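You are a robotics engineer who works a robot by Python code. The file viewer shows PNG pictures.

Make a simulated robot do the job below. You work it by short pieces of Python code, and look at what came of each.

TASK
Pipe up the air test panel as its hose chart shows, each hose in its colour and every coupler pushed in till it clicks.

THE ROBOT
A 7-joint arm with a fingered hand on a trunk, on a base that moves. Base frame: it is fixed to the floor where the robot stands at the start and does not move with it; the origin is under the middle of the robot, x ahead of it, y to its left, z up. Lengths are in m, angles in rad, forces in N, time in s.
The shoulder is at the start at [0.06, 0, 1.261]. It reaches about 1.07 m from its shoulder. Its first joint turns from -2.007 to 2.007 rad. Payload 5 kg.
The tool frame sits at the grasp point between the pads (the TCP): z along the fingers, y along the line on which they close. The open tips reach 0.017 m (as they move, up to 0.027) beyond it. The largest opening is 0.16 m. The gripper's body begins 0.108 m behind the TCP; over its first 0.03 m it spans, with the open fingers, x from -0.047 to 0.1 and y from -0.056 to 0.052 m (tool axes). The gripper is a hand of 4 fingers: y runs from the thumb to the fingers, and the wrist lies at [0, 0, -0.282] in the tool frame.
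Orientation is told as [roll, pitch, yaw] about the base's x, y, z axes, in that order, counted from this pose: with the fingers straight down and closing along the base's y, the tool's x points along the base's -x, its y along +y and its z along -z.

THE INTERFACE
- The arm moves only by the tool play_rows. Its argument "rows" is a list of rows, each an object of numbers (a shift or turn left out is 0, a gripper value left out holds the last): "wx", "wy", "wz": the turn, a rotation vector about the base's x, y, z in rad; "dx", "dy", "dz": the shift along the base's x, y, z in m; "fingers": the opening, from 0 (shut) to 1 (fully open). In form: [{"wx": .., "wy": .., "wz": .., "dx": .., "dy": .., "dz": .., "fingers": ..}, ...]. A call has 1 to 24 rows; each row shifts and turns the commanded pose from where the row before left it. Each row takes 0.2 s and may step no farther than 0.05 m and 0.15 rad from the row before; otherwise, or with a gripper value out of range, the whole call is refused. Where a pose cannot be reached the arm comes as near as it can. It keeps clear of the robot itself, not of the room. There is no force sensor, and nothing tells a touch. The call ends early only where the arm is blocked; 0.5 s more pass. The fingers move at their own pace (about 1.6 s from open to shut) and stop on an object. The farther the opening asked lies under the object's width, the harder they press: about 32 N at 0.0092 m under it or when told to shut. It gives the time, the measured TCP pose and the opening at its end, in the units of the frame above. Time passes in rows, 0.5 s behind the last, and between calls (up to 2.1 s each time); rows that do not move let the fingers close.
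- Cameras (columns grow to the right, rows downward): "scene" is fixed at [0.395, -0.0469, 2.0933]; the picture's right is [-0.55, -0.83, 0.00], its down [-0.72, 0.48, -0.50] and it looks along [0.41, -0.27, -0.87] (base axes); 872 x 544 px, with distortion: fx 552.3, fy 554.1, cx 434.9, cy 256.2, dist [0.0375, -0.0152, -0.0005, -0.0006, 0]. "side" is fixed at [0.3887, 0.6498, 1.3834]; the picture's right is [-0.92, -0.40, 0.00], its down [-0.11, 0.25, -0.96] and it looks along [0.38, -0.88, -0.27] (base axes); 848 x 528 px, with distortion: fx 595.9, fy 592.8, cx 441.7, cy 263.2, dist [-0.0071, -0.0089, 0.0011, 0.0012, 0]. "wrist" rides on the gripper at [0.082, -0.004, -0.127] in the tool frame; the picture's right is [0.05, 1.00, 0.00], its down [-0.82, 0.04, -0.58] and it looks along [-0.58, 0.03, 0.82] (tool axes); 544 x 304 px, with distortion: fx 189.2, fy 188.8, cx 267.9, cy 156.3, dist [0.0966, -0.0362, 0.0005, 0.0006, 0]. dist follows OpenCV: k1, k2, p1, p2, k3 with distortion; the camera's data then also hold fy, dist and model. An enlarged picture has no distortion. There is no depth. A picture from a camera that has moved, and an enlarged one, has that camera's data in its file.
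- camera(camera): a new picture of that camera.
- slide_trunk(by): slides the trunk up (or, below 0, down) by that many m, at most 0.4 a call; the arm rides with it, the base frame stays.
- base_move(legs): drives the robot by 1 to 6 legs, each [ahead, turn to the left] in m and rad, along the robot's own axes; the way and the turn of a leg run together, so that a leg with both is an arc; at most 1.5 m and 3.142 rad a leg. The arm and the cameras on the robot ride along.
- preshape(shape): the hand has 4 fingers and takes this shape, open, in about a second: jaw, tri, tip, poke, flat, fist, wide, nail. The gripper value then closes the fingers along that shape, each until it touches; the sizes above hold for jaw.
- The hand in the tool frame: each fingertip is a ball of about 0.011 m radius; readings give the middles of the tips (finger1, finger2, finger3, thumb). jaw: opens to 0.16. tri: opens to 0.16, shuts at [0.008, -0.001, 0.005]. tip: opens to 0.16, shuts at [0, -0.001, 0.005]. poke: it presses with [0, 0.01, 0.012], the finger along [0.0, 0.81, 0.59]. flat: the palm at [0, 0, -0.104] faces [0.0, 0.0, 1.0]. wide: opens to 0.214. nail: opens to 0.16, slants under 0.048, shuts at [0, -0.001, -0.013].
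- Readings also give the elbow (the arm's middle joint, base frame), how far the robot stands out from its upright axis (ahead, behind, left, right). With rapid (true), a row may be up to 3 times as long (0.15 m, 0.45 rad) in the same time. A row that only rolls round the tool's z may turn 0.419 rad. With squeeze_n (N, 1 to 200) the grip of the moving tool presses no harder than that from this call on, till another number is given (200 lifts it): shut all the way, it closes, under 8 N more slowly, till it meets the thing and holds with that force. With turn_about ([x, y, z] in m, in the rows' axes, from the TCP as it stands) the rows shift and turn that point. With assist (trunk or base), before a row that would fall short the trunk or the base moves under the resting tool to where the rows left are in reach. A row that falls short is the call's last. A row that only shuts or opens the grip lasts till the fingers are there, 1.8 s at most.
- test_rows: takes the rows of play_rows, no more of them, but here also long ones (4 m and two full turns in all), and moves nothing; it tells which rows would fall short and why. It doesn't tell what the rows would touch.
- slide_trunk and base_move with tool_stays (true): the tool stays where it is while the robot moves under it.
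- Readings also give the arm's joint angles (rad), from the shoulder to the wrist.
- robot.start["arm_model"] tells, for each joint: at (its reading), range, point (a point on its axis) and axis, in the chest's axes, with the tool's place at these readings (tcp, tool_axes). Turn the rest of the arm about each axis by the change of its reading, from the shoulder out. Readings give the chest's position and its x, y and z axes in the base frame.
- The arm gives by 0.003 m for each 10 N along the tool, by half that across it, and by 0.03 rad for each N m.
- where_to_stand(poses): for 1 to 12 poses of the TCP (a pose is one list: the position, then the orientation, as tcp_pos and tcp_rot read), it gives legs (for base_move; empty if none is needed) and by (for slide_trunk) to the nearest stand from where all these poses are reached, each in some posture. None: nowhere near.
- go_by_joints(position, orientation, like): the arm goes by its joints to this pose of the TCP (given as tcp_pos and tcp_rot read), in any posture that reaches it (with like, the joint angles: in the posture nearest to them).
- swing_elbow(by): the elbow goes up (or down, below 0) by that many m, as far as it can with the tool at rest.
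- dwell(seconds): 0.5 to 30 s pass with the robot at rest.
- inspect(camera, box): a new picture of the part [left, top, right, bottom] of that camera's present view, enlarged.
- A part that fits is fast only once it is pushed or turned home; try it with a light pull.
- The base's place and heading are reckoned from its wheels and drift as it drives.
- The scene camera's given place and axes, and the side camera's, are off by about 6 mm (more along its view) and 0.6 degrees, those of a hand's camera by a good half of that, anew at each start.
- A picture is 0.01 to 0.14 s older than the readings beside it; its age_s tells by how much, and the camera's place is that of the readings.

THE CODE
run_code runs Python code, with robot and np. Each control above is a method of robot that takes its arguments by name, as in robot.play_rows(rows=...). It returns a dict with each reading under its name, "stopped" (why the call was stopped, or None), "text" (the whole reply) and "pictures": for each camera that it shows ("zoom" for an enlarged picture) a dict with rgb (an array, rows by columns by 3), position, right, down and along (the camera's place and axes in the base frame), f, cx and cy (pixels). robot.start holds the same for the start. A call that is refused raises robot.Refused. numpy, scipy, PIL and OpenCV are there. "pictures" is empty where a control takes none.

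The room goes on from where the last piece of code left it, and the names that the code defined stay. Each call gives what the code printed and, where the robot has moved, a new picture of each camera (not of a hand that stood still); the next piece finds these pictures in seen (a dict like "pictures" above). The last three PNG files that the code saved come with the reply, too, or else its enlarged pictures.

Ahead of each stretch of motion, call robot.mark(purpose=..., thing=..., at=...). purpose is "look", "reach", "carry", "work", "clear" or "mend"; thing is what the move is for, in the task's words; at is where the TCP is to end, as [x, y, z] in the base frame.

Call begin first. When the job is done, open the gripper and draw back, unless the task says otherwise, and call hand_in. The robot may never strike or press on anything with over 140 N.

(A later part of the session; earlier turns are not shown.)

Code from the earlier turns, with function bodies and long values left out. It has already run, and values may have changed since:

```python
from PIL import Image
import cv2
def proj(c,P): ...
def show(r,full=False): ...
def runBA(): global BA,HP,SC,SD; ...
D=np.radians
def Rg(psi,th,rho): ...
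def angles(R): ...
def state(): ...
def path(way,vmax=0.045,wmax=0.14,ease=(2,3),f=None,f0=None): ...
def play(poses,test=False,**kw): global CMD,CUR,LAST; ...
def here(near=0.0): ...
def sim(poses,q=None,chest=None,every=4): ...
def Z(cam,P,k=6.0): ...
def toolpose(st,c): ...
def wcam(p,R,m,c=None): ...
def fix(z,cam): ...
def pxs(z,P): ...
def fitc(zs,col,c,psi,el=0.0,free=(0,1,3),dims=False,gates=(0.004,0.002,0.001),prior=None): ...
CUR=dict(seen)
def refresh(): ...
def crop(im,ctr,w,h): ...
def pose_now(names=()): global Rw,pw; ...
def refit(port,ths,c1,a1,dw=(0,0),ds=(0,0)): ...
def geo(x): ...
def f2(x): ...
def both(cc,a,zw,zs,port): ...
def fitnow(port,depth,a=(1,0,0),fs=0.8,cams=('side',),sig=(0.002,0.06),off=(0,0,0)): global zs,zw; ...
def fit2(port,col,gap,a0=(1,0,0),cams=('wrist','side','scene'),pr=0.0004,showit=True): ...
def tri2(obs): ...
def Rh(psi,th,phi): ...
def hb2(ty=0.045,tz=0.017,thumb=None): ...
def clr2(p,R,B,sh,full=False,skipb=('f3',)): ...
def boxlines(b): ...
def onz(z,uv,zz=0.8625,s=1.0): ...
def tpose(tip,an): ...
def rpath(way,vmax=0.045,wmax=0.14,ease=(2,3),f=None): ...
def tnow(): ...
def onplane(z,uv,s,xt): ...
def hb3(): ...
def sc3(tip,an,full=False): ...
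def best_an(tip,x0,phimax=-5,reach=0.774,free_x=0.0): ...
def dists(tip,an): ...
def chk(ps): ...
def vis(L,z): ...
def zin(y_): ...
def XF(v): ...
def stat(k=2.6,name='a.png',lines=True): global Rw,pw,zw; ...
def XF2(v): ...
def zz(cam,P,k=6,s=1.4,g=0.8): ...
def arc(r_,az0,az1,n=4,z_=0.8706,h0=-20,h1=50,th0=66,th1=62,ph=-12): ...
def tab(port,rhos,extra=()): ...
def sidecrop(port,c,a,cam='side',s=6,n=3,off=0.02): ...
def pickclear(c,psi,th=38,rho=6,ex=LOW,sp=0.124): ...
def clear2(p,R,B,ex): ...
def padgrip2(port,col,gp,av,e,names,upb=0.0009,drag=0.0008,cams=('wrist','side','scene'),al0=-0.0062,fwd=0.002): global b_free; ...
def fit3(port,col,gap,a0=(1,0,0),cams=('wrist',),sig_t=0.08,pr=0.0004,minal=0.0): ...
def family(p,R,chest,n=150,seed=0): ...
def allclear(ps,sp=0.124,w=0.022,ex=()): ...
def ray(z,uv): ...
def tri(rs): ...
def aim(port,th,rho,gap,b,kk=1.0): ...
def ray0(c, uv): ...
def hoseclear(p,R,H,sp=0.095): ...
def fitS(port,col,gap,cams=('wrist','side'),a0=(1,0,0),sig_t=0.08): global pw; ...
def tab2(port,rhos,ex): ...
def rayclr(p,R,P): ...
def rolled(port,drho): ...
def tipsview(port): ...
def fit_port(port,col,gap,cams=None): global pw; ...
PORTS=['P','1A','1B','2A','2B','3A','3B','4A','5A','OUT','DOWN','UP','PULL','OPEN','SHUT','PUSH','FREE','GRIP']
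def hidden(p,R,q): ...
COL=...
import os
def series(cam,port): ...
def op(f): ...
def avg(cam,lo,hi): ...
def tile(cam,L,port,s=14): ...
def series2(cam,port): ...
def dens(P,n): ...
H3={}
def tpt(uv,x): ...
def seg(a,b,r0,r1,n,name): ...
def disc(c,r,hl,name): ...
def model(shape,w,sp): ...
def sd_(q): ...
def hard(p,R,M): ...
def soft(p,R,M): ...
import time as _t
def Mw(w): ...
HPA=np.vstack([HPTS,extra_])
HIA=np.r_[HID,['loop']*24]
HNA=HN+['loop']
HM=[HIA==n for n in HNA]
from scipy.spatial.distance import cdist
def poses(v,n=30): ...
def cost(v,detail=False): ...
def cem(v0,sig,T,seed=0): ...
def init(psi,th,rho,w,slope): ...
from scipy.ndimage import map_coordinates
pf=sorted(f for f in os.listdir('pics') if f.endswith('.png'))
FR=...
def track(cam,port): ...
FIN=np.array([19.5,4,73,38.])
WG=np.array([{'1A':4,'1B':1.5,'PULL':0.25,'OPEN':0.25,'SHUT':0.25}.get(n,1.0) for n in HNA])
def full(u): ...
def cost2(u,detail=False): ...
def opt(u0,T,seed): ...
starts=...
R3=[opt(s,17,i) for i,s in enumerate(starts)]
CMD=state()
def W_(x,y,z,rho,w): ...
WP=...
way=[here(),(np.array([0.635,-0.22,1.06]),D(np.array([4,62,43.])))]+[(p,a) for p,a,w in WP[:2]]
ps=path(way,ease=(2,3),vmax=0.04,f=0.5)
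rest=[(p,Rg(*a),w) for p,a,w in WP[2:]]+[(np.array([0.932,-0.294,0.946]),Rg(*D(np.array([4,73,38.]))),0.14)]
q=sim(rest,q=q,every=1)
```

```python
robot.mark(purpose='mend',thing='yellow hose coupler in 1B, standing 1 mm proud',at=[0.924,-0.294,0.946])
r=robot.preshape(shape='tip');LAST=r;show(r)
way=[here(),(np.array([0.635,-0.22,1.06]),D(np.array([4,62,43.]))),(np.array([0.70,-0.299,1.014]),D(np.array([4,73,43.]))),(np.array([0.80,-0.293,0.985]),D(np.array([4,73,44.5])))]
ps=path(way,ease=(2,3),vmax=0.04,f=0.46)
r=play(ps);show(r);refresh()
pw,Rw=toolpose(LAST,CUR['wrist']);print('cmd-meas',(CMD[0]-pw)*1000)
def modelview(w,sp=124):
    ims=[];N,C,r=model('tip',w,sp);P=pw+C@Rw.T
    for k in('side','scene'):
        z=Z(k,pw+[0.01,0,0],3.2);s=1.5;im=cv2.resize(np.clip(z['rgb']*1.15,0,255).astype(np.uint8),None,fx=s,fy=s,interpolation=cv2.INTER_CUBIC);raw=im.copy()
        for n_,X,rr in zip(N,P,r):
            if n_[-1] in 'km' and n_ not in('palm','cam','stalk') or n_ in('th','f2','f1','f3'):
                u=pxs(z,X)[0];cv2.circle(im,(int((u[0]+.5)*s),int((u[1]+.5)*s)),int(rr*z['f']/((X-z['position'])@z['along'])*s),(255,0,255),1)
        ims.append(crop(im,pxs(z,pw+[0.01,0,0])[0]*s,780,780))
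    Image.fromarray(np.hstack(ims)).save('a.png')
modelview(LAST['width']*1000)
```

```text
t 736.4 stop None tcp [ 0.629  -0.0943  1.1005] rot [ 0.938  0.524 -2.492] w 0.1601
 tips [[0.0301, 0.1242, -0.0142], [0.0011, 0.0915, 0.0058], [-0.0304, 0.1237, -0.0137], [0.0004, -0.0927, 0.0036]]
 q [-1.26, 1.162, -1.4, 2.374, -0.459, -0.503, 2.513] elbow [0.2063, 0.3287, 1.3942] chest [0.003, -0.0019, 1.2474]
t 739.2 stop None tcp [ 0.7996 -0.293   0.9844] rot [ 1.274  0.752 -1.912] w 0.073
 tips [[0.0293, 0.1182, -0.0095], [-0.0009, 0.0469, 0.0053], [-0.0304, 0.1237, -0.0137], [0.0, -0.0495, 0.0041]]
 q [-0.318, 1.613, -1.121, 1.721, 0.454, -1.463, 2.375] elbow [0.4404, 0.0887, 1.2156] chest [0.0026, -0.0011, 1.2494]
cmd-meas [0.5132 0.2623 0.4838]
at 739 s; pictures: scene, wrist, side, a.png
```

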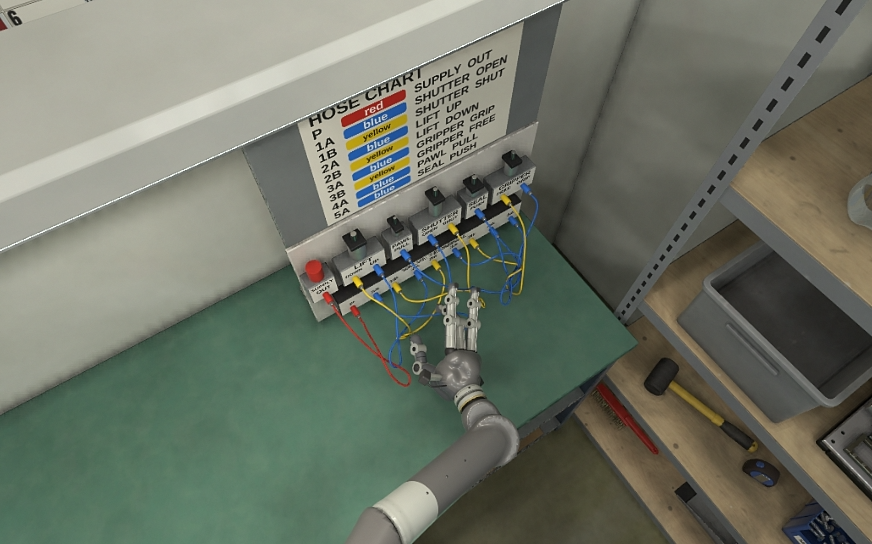

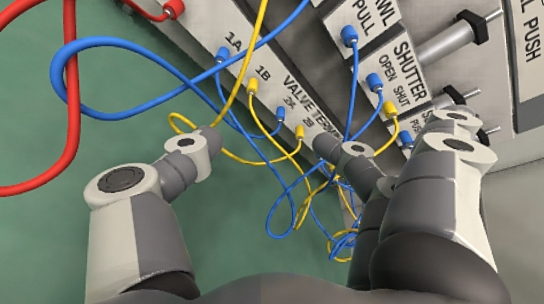

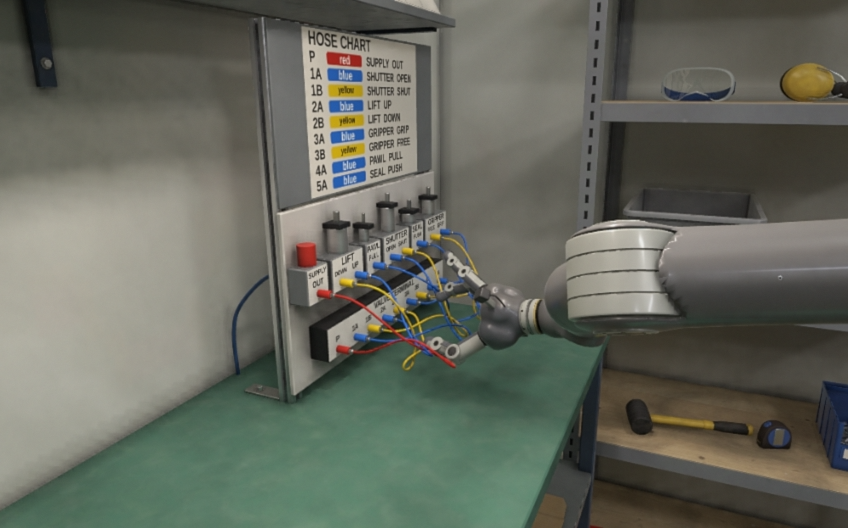

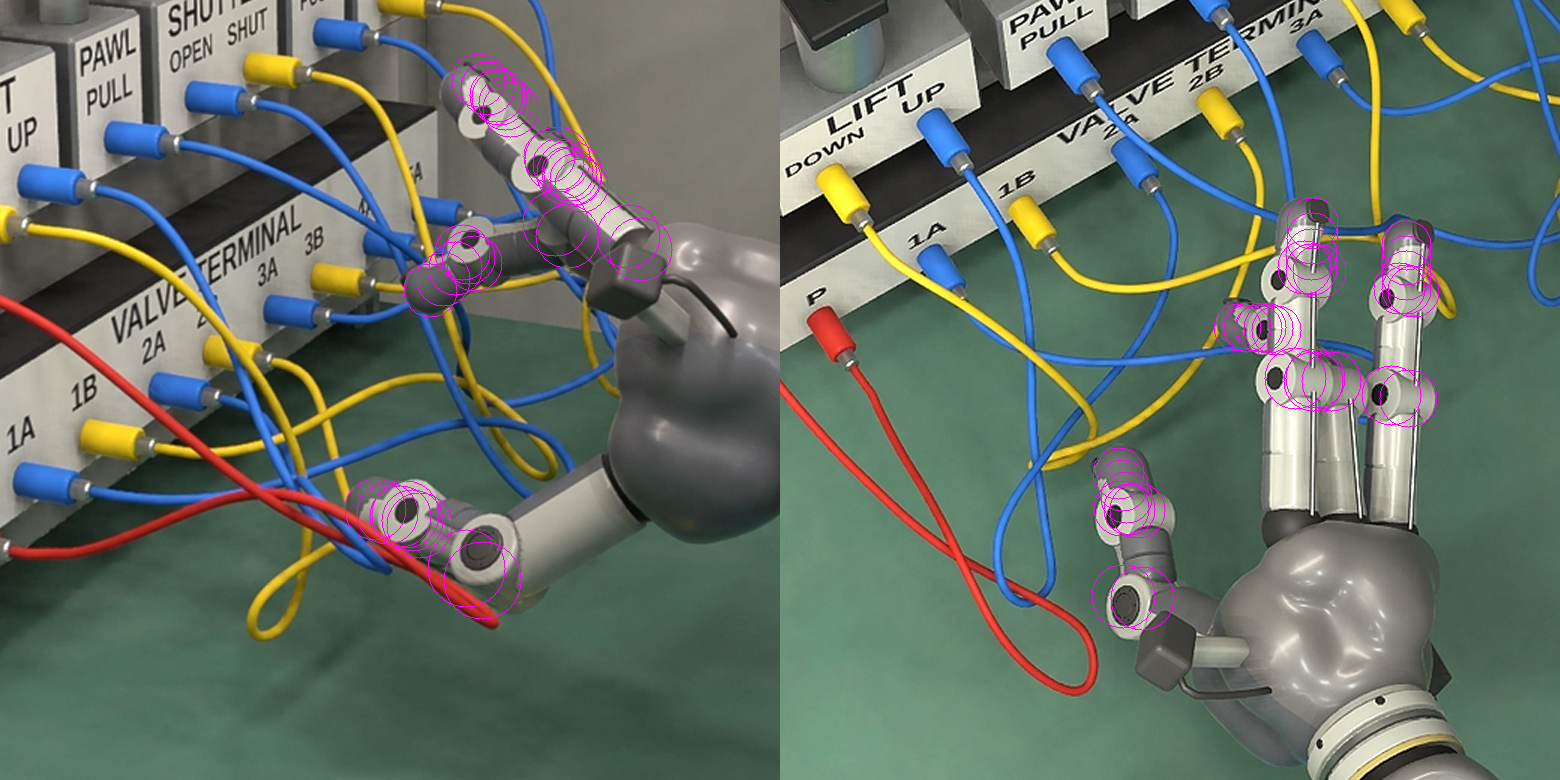

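```python
zw=wcam(pw,Rw,BA['m'],Z('wrist',HP['1B']+[-0.06,0.0,0.0],1.8));s=2.4
im=cv2.resize(np.clip(zw['rgb']*1.2,0,255).astype(np.uint8),None,fx=s,fy=s,interpolation=cv2.INTER_CUBIC)
for n in H3:
    for X in H3[n][::3]:
        if (X-zw['position'])@zw['along']>0.03:
            u=pxs(zw,X)[0];cv2.circle(im,(int((u[0]+.5)*s),int((u[1]+.5)*s)),2,(255,0,255),-1)
Image.fromarray(im).save('a.png')
off=[]
for n in('1A','1B','2A','2B','PULL'):
    z=wcam(pw,Rw,BA['m'],Z('wrist',HP[n]+[-0.012,0,0],6));c0=HP[n]+[-0.0115-(0.001 if n=='1B' else 0),0,0]
    x,e,k=fitc([z],COL[n],c0,0.0,free=(0,1,2),gates=(0.004,0.002,0.001));print(n,(x[:3]-c0)*1000,round(e*1000,2),k,'across view',np.round([(x[:3]-c0)@z['right']*1000,(x[:3]-c0)@z['down']*1000],1))
for x,y,z_,rho,w in((0.815,-0.288,0.979,44,88),(0.831,-0.284,0.974,43,90),(0.845,-0.282,0.970,42.5,90),(0.86,-0.281,0.965,41,90),(0.875,-0.281,0.957,39,90),(0.889,-0.282,0.950,37.5,90),(0.903,-0.283,0.946,37,86),(0.915,-0.289,0.946,37.5,56),(0.924,-0.294,0.946,38,22)):
    R=Rg(*D(np.array([4,73,rho],float)));p=np.array([x,y,z_]);N,C,r=Mw(w);P=p+C@R.T;d=cdist(P,HPA)-r[:,None]-0.0022;t=np.array([n.startswith('th') for n in N])
    print(x,'thumb tip',np.round(P[0],3),{n:int(round(d[t][:,m].min()*1000)) for n,m in zip(HNA,HM) if d[t][:,m].min()<0.012},'rest',{n:int(round(d[~t][:,m].min()*1000)) for n,m in zip(HNA,HM) if d[~t][:,m].min()<0.005},hard(p,R,(N,C,r)))
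```

```text
1A [-20.2355   2.8415   9.1959] 0.2 [219] across view [ 3.4 10.1]
1B [ 2.8403  0.7038 -1.3363] 0.12 [263] across view [-1.3 -2. ]
2A [ 2.6709  0.523  -1.2138] 0.12 [237] across view [-1.1 -1.8]
2B [ 2.6023  0.0145 -1.0484] 0.15 [227] across view [-0.6 -1.6]
PULL [1.3247 1.3015 0.2973] 0.12 [317] across view [-0.6 -1.8]
0.815 thumb tip [ 0.817 -0.248  0.939] {'UP': 4, '2A': 11, 'DOWN': 9, '2B': 7, 'loop': 7} rest {} (55.1, 'thm', 'bench')
0.831 thumb tip [ 0.832 -0.243  0.934] {'UP': 1, 'DOWN': 8, '2B': -2, 'loop': 8} rest {} (50.7, 'thm', 'bench')
0.845 thumb tip [ 0.846 -0.241  0.931] {'UP': 1, 'DOWN': 11, '2B': -4, 'loop': 12} rest {} (47.3, 'thm', 'bench')
0.86 thumb tip [ 0.861 -0.239  0.927] {'UP': -3, '2B': -7} rest {'PULL': 0, 'OPEN': 0} (44.0, 'thm', 'bench')
0.875 thumb tip [ 0.876 -0.237  0.92 ] {'UP': -2, '2B': -3} rest {'PULL': -10, 'OPEN': -11} (33.1, 'th', '1A')
0.889 thumb tip [ 0.89  -0.237  0.914] {'UP': 2, '2B': 1} rest {'PULL': -10, 'OPEN': -5} (25.0, 'th', '1A')
0.903 thumb tip [ 0.904 -0.24   0.912] {'UP': 5, '2A': 10, '2B': -4} rest {'UP': 3, 'PULL': -3, 'OPEN': 0} (18.5, 'th', '1A')
0.915 thumb tip [ 0.917 -0.258  0.921] {'UP': 9, '2A': 3, 'DOWN': 4, '2B': -6, '1A': 3} rest {'UP': 3, '2A': 2, 'PULL': 0} (9.2, 'thk', '1A')
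0.924 thumb tip [ 0.927 -0.276  0.931] {'2A': -3, 'DOWN': -5, '2B': 0, '1A': 3} rest {'UP': 4, '2A': -3, 'DOWN': 0, 'PULL': 1} (6.5, 'f2', 'term')
at 739 s; pictures: a.png
```

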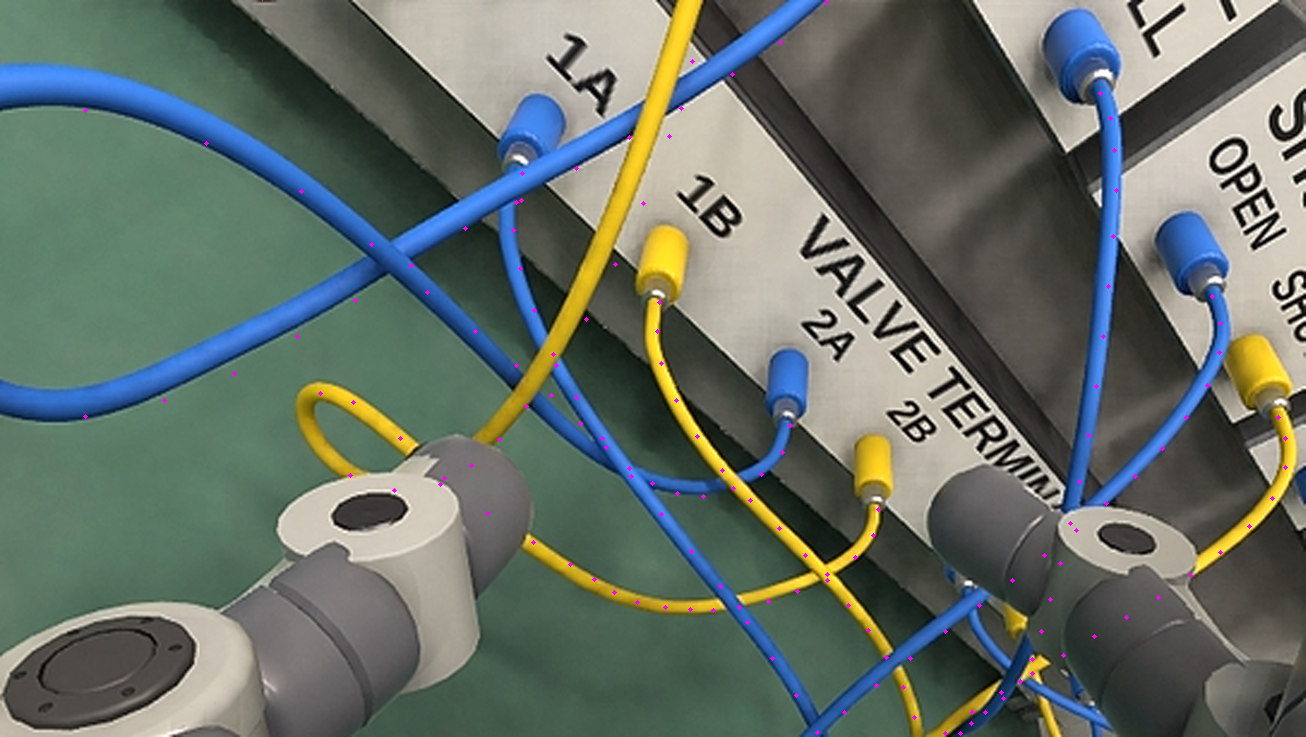

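```python
import inspect as _i
print(CMD[0],np.degrees(angles(CMD[1])))
print(HP['1B'],HP['1A'],HP['2A'],HP['2B'])
refresh()
Image.fromarray(CUR['side']['rgb']).save('s.png')
Image.fromarray(CUR['scene']['rgb']).save('c.png')
Image.fromarray(cv2.resize(CUR['wrist']['rgb'],None,fx=2,fy=2,interpolation=cv2.INTER_CUBIC)).save('w.png')
```

```text
[ 0.8   -0.293  0.985] [ 4.  73.  44.5]
[ 0.9479 -0.2935  0.9442] [ 0.9478 -0.2436  0.9442] [ 0.9479 -0.3534  0.9442] [ 0.948  -0.4033  0.9442]
at 739 s; pictures: s.png, c.png, w.png
```

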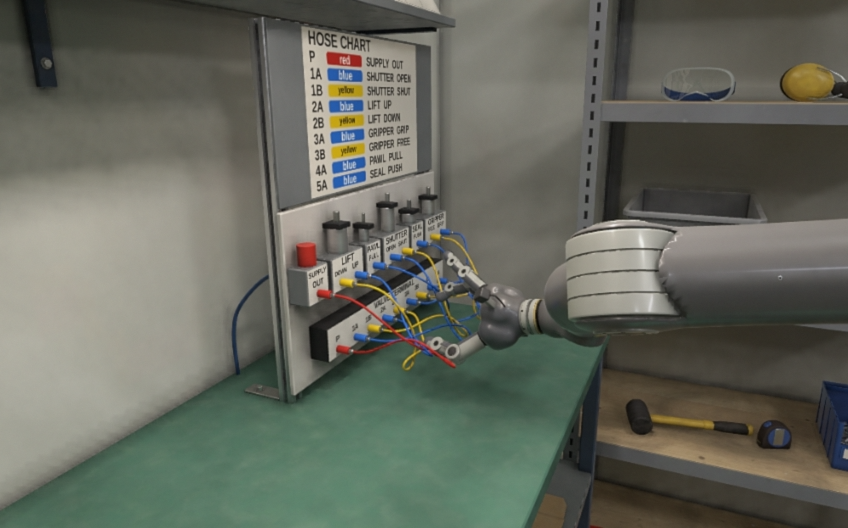

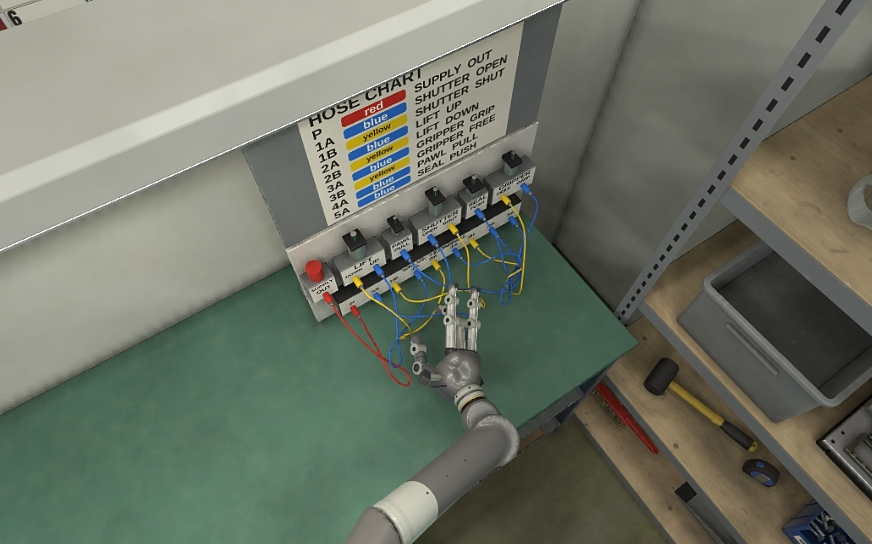

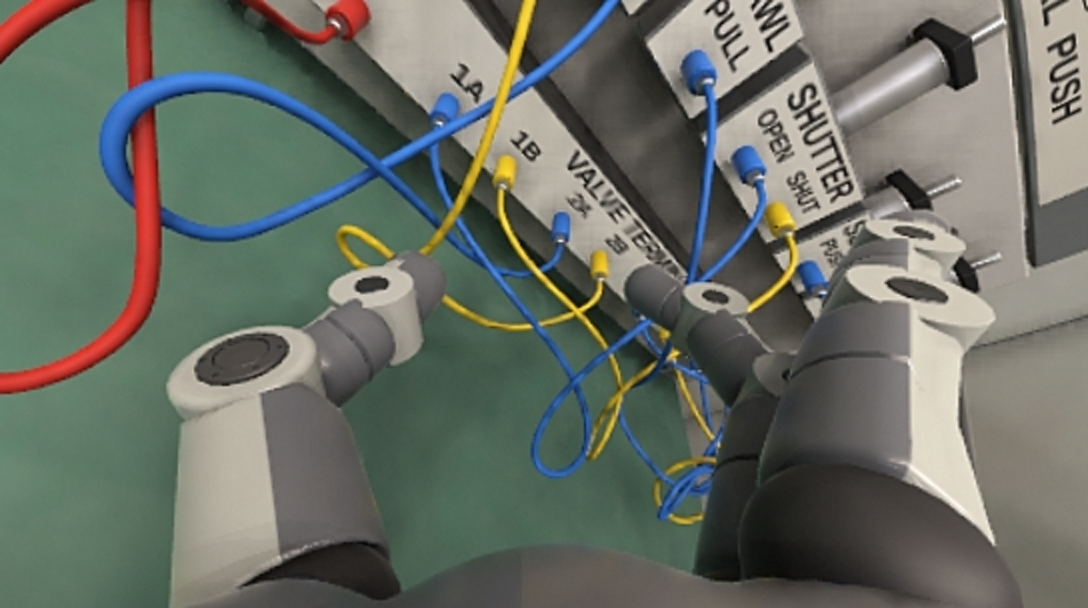

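```python
WAY=[(0.80,-0.293,0.985,44.5,73),(0.815,-0.288,0.979,44,88),(0.831,-0.284,0.974,43,90),(0.845,-0.282,0.970,42.5,90),(0.86,-0.281,0.965,41,90),(0.875,-0.281,0.957,39,90),(0.889,-0.282,0.950,37.5,90),(0.903,-0.283,0.946,37,86),(0.915,-0.289,0.946,37.5,56),(0.924,-0.294,0.946,38,22)]
for w in WAY:
    p=np.array(w[:3]);R=Rg(*np.radians([4,73,w[3]]));M=Mw(w[4])
    print(w,hard(p,R,M),soft(p,R,M))
print(LAST['width'])
```

```text
(0.8, -0.293, 0.985, 44.5, 73) (64.0, 'thm', 'bench') {}
(0.815, -0.288, 0.979, 44, 88) (55.1, 'thm', 'bench') {}
(0.831, -0.284, 0.974, 43, 90) (50.7, 'thm', 'bench') {'2B': (2, 'th')}
(0.845, -0.282, 0.97, 42.5, 90) (47.3, 'thm', 'bench') {'2B': (4, 'thk')}
(0.86, -0.281, 0.965, 41, 90) (44.0, 'thm', 'bench') {'UP': (3, 'th3'), '2B': (7, 'thk')}
(0.875, -0.281, 0.957, 39, 90) (33.1, 'th', '1A') {'UP': (2, 'th3'), '2B': (3, 'th2'), 'PULL': (10, 'f32'), 'OPEN': (11, 'f3')}
(0.889, -0.282, 0.95, 37.5, 90) (25.0, 'th', '1A') {'PULL': (10, 'f12'), 'OPEN': (5, 'f32')}
(0.903, -0.283, 0.946, 37, 86) (18.5, 'th', '1A') {'2B': (4, 'th3'), 'PULL': (3, 'f12')}
(0.915, -0.289, 0.946, 37.5, 56) (9.2, 'thk', '1A') {'2B': (6, 'th3')}
(0.924, -0.294, 0.946, 38, 22) (6.5, 'f2', 'term') {'2A': (3, 'palm'), 'DOWN': (5, 'th3')}
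0.073
at 739 s; pictures: none, as the robot has not moved
```

```python
OFF=np.array([0.0025,0.0005,-0.001])
def wp(w,off=None,psi=4,th=73):
    off=OFF if off is None else off
    return (np.array(w[:3])+off,Rg(*np.radians([psi,th,w[3]])),w[4]/160)
robot.mark(purpose='mend',thing='yellow coupler in port 1B',at=[0.924,-0.294,0.946])
ps=[wp(WAY[1],OFF*0.5),wp(WAY[2]),wp(WAY[3]),wp((0.855,-0.2813,0.9667,41.5,90))]
r=play(ps);show(r)
pose_now(())
modelview(90)
Image.fromarray(cv2.resize(CUR['wrist']['rgb'],None,fx=2,fy=2,interpolation=cv2.INTER_CUBIC)).save('w.png')
```

```text
t 740.4 stop None tcp [ 0.8572 -0.2814  0.9647] rot [ 1.247  0.797 -1.931] w 0.088
 tips [[0.0304, 0.124, -0.0144], [-0.0002, 0.0553, 0.0059], [-0.0304, 0.1237, -0.0137], [0.0006, -0.0566, 0.0035]]
 q [-0.284, 1.644, -1.117, 1.522, 0.391, -1.278, 2.351] elbow [0.4421, 0.0745, 1.2019] chest [0.0025, -0.001, 1.2483]
cmd-meas [-0.7476  1.008   0.6517]
at 741 s; pictures: scene, wrist, side, a.png, w.png
```

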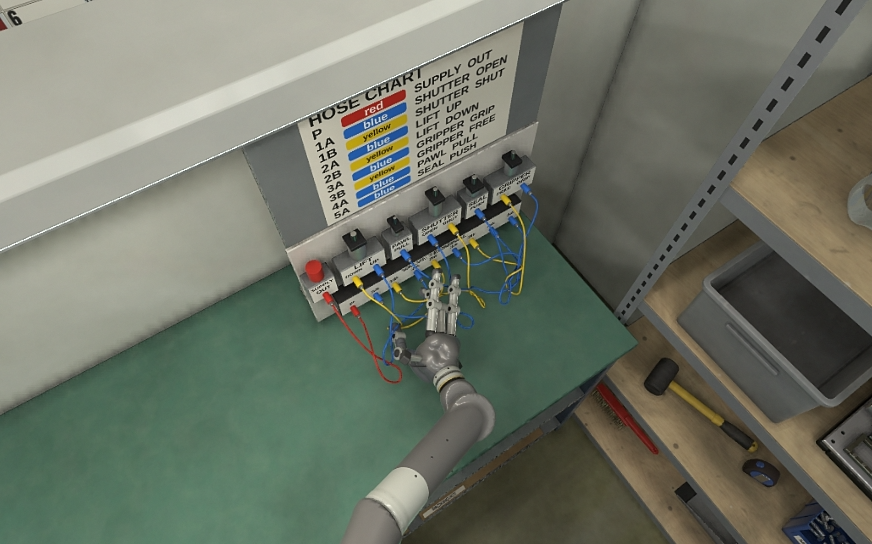

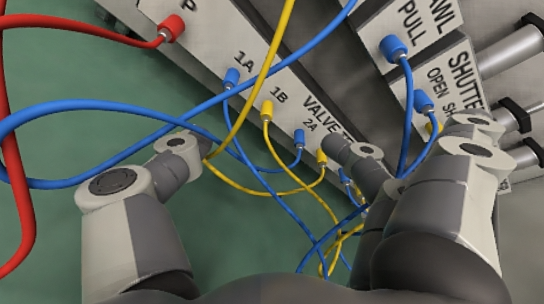

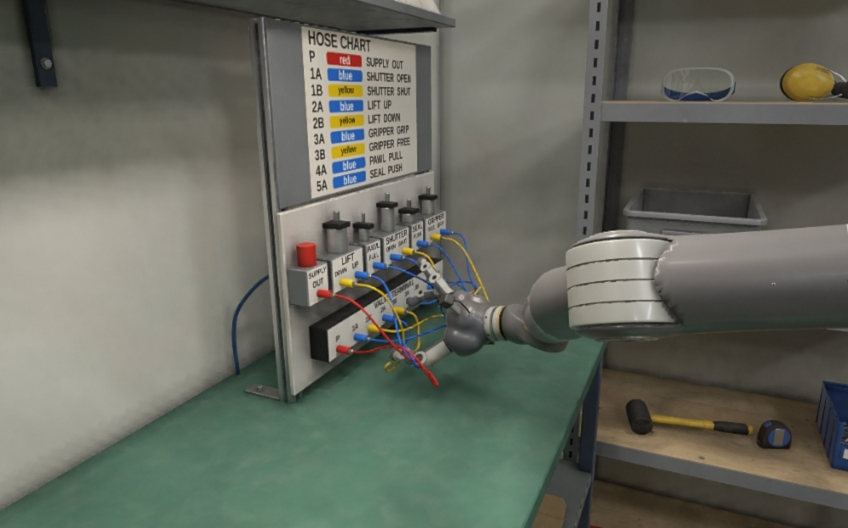

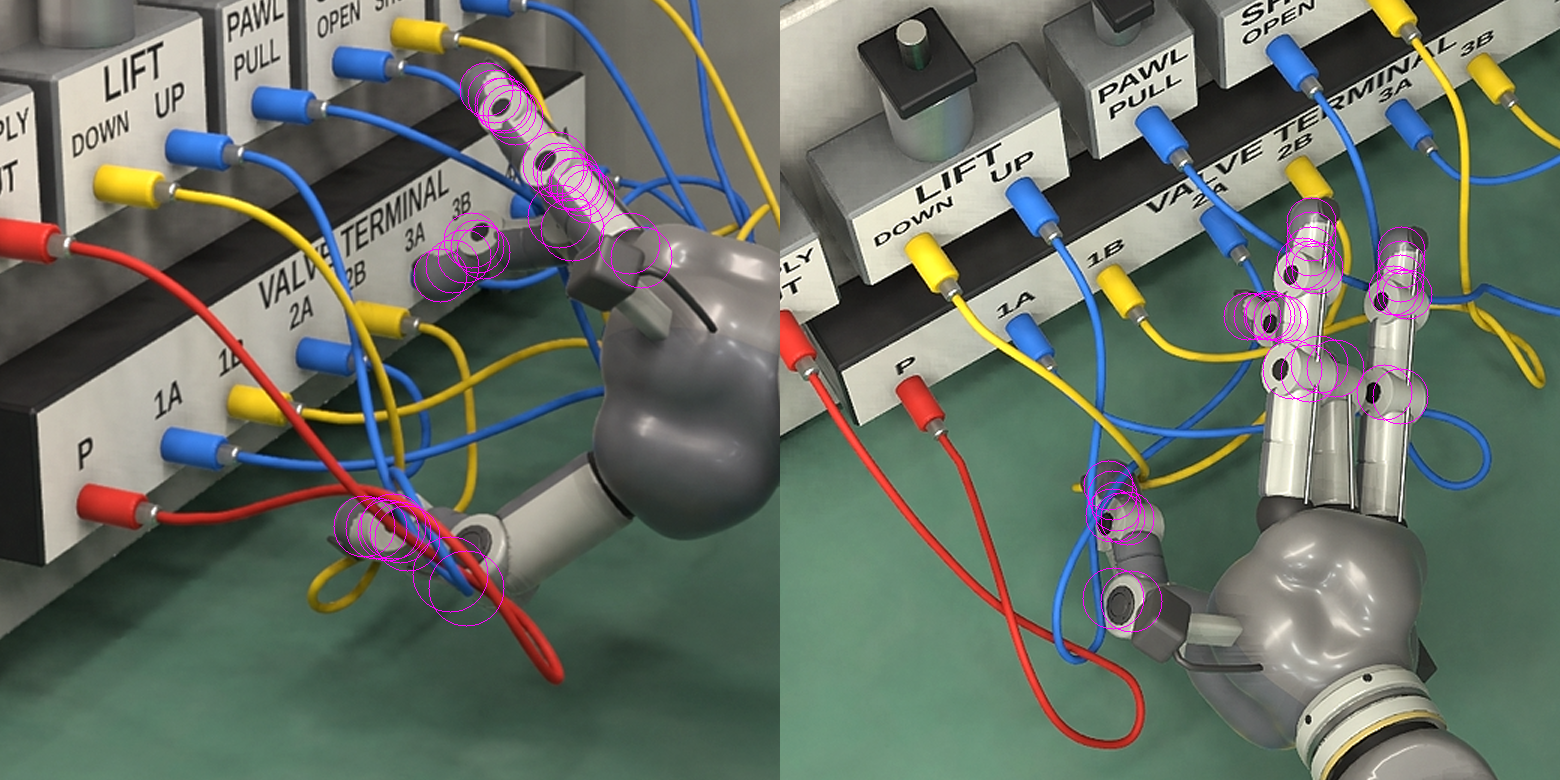

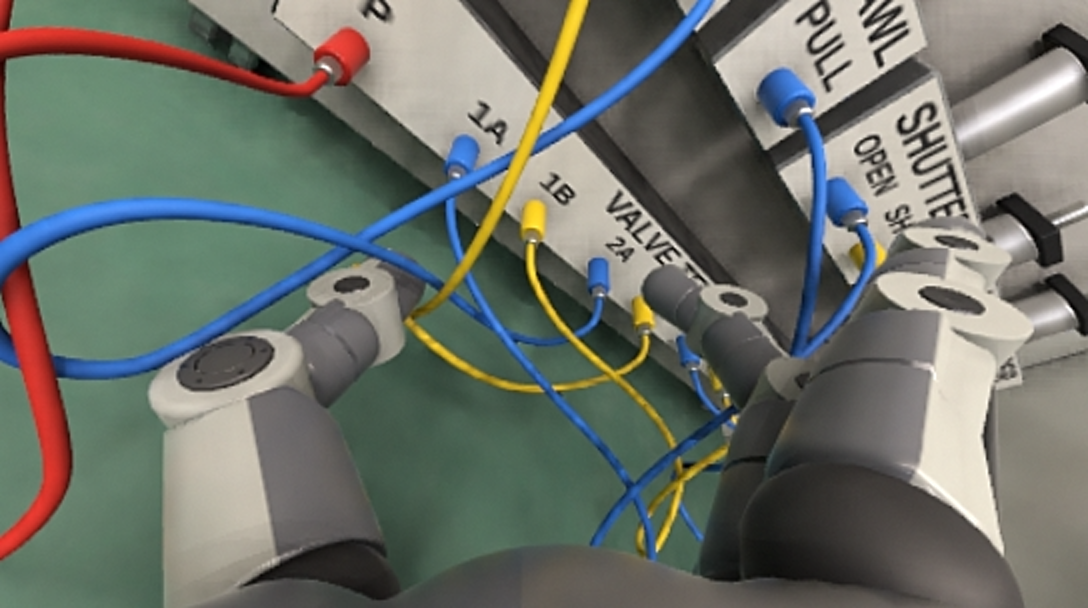

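```python
T=np.array(LAST['fingertips']);Pt=pw+Rw@T[3];print(Pt,pw+Rw@T[1])
a=zz('side',Pt,6,1.0);b=zz('scene',Pt,6,1.0)
print(a.shape,b.shape)
Image.fromarray(np.vstack([a[:, :840],b[:, :840]])).save('a.png')
z=robot.inspect(camera='wrist',box=[100,60,330,220])['pictures']['zoom'];Image.fromarray(z['rgb']).save('w.png')
```

```text
[ 0.8585 -0.2395  0.9273] [ 0.8671 -0.324   1.0002]
(527, 848, 3) (545, 872, 3)
at 741 s; pictures: a.png, w.png
```

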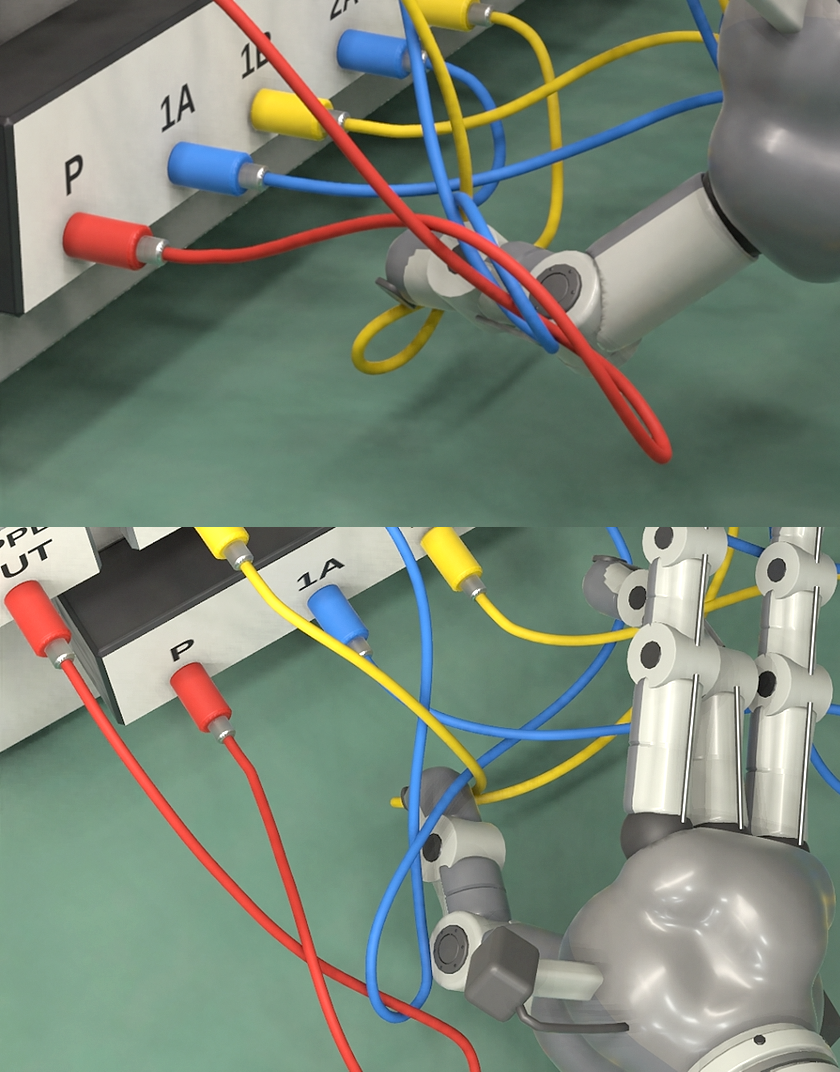

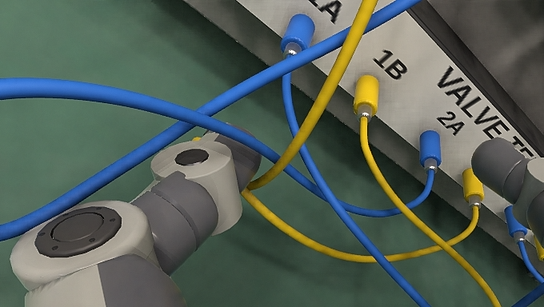

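```python
ps=[wp((0.865,-0.281,0.9623,40.3,90)),wp(WAY[5]),wp((0.884,-0.2816,0.9525,38,90)),wp((0.892,-0.2822,0.949,37.4,89))]
r=play(ps);show(r)
pose_now(())
modelview(88)
Image.fromarray(cv2.resize(CUR['wrist']['rgb'],None,fx=2,fy=2,interpolation=cv2.INTER_CUBIC)).save('w.png')
```

```text
t 741.9 stop None tcp [ 0.8948 -0.2821  0.9479] rot [ 1.203  0.862 -1.969] w 0.088
 tips [[0.0297, 0.1249, -0.0148], [-0.0002, 0.0553, 0.0059], [-0.0304, 0.1237, -0.0137], [0.0006, -0.0566, 0.0035]]
 q [-0.223, 1.67, -1.11, 1.354, 0.34, -1.159, 2.37] elbow [0.4427, 0.0542, 1.1931] chest [0.002, -0.0008, 1.2475]
cmd-meas [-1.0175  0.3798  0.8867]
at 742 s; pictures: scene, wrist, side, a.png, w.png
```

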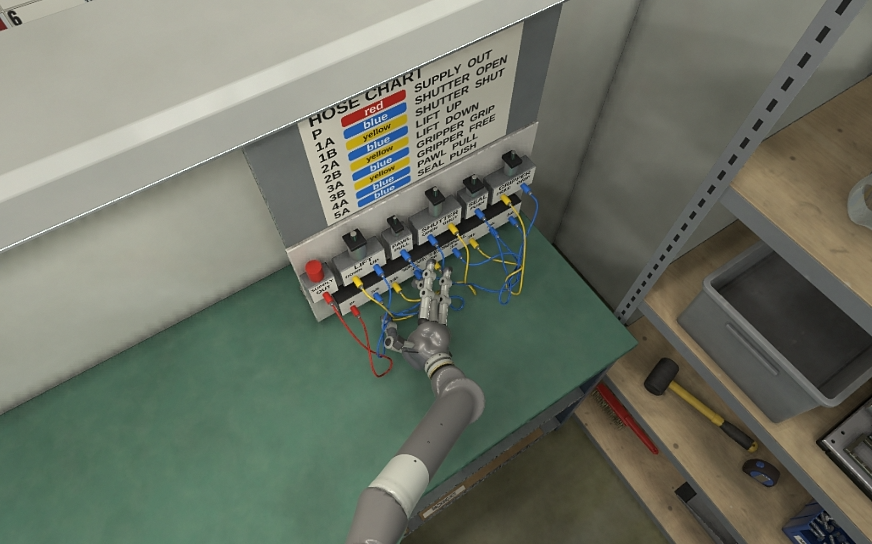

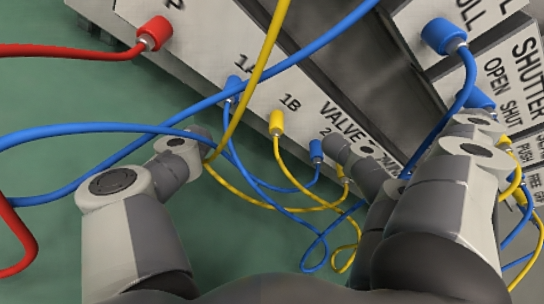

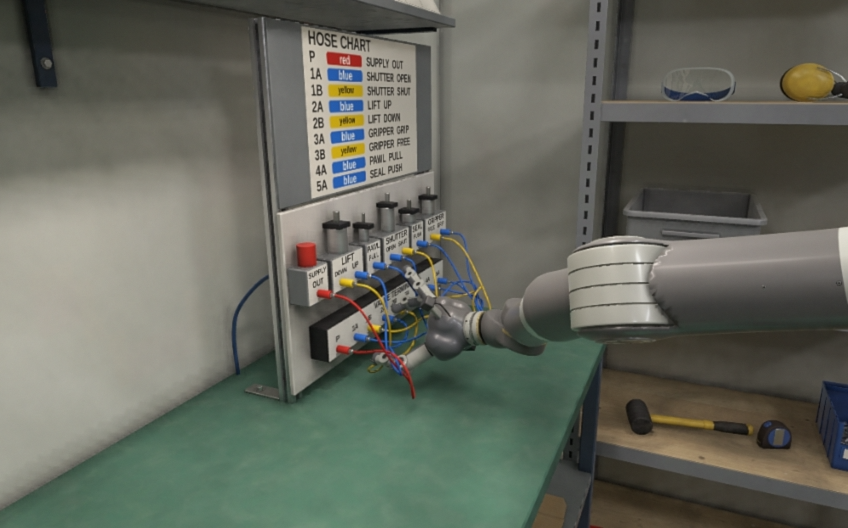

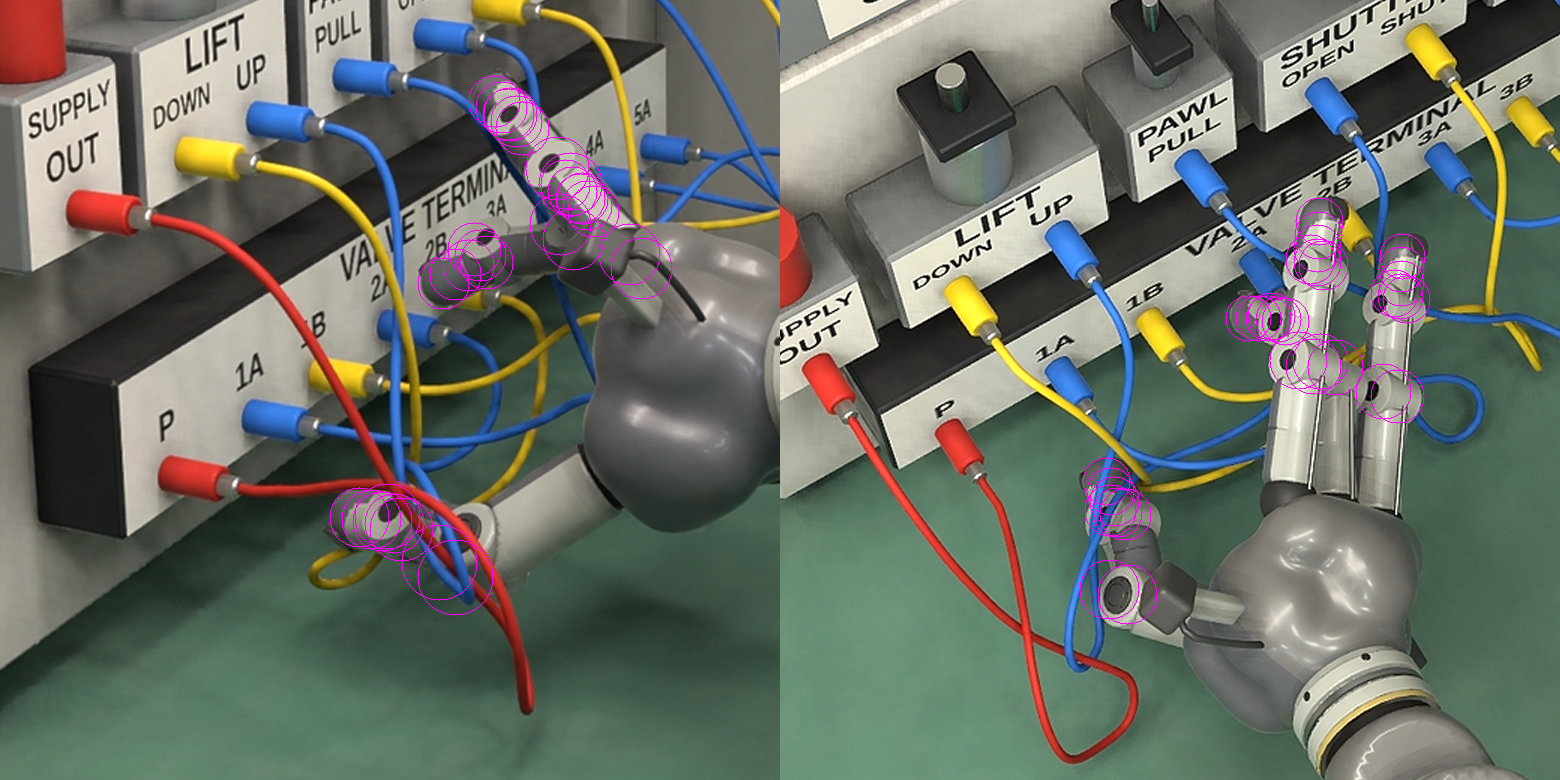

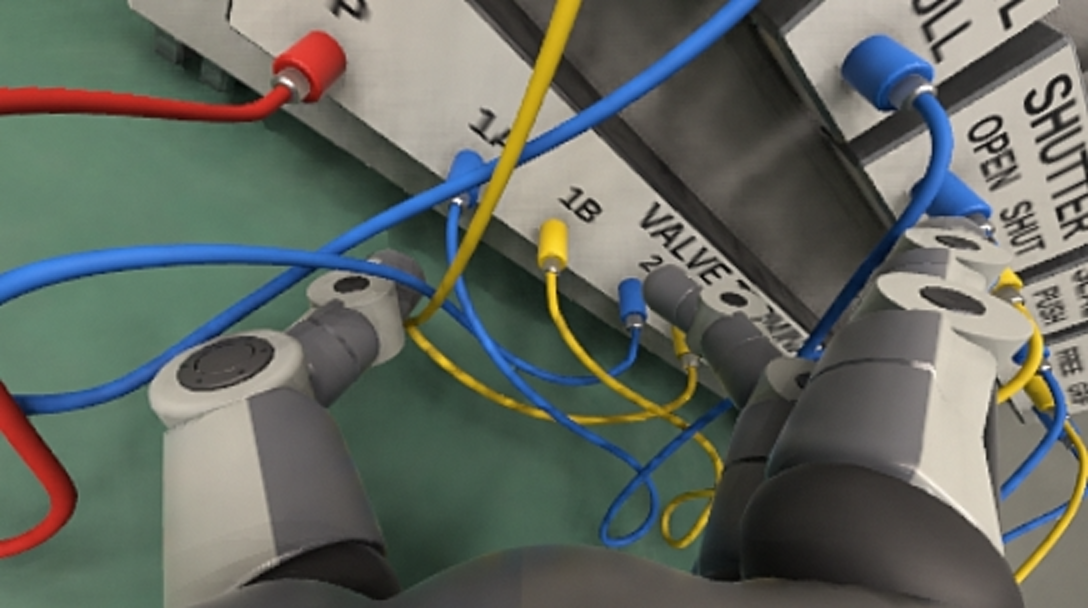

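```python
pw=pw+[-0.0025,-0.0005,0.001]
gp,av,e=fitS('1B','Y',0.0005,('wrist','side','scene'),sig_t=0.03)
print(pw,np.degrees(angles(Rw)))
T=np.array(LAST['fingertips']);print(pw+T@Rw.T)
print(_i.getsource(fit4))
```

```text
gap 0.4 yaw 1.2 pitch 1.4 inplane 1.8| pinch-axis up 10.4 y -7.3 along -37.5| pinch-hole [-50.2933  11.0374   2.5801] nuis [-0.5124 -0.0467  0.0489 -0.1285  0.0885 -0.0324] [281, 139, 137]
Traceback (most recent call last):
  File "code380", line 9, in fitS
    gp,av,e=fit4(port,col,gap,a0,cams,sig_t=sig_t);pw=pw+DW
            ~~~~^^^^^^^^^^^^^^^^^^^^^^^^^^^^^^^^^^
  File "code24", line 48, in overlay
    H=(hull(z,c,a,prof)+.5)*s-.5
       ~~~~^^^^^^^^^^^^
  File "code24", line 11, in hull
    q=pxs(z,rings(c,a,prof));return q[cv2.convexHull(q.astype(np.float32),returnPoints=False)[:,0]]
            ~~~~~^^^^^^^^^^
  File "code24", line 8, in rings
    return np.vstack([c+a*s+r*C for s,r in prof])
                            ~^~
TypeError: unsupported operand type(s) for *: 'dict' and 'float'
at 742 s; pictures: 2828_zoom.png, 2829_zoom.png, 2830_zoom.png
```

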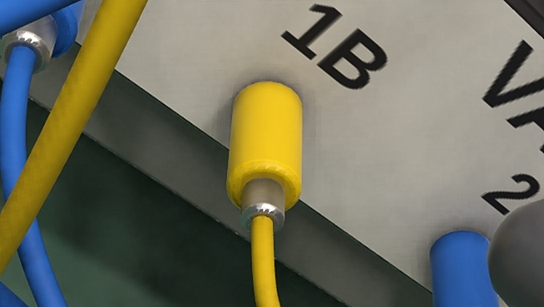

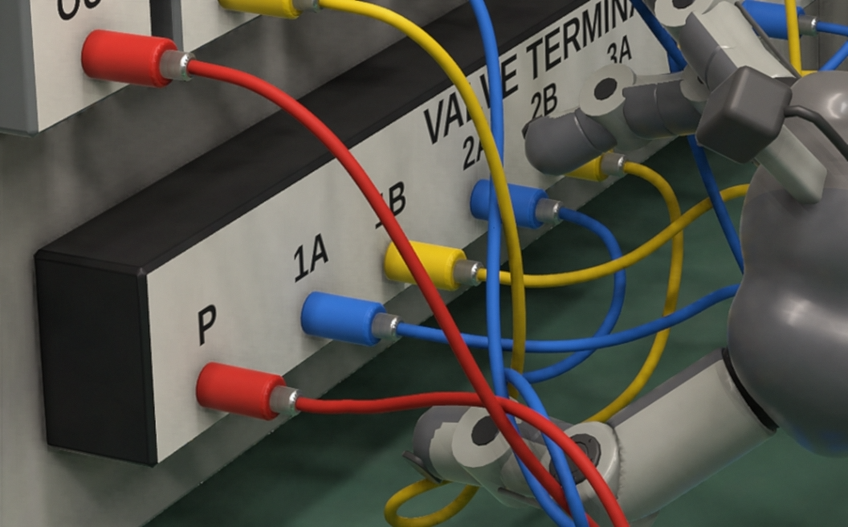

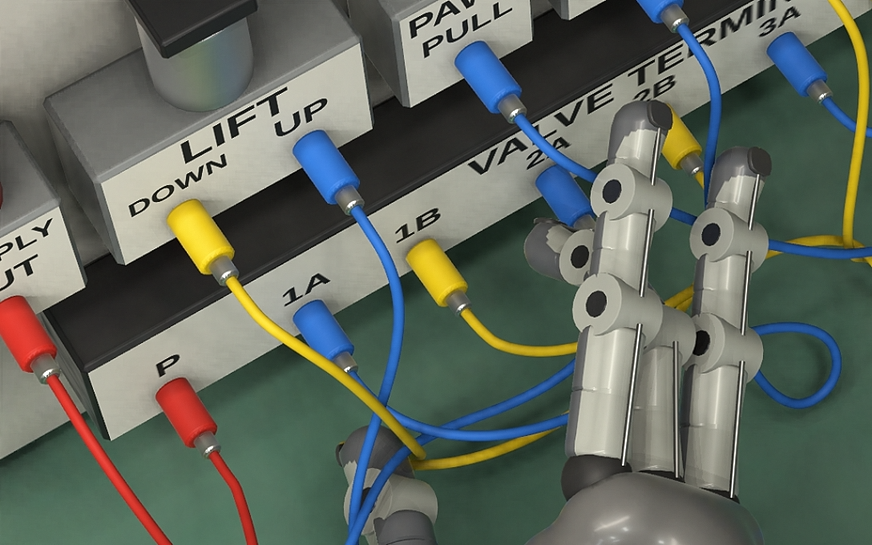

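```python
for n in ['SL','SR','CH','NR','NL','FR','FL']:
    v=globals()[n];print(n,type(v),str(v)[:200])
```

```text
SL <class 'float'> 0.024
SR <class 'float'> 0.007
CH <class 'float'> 0.0007
NR <class 'float'> 0.003
NL <class 'float'> 0.012
FR <class 'dict'> {'side': [(255, array([[[ 50,  51,  42],
        [ 50,  52,  44],
        [ 49,  51,  43],
        ...,
        [ 70,  67,  58],
        [ 69,  66,  57],
        [ 70,  66,  58]],

       [[ 50,  51, 
FL <class 'float'> 0.008
at 742 s; pictures: none, as the robot has not moved
```

```python
FRAMES=FR;FR=0.0044
import types
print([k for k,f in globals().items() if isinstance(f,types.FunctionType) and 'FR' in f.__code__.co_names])
pose_now(());pw=pw+[-0.0025,-0.0005,0.001]
gp,av,e=fitS('1B','Y',0.0005,('wrist','side','scene'),sig_t=0.03)
print(pw,np.degrees(angles(Rw)))
T=np.array(LAST['fingertips']);print(pw+T@Rw.T)
```

```text
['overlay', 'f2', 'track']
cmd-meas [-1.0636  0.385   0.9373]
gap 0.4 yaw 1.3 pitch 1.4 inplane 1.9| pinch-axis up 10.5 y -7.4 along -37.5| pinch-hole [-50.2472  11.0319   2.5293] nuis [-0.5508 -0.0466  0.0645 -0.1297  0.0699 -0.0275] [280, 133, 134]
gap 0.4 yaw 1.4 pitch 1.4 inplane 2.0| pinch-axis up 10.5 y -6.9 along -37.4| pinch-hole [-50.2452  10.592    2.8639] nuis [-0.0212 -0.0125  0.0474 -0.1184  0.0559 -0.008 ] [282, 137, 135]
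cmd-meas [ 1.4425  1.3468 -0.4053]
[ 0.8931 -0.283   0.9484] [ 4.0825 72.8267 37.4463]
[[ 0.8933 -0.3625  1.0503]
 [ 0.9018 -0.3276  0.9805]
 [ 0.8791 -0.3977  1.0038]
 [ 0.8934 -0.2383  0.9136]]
at 742 s; pictures: a.png
```

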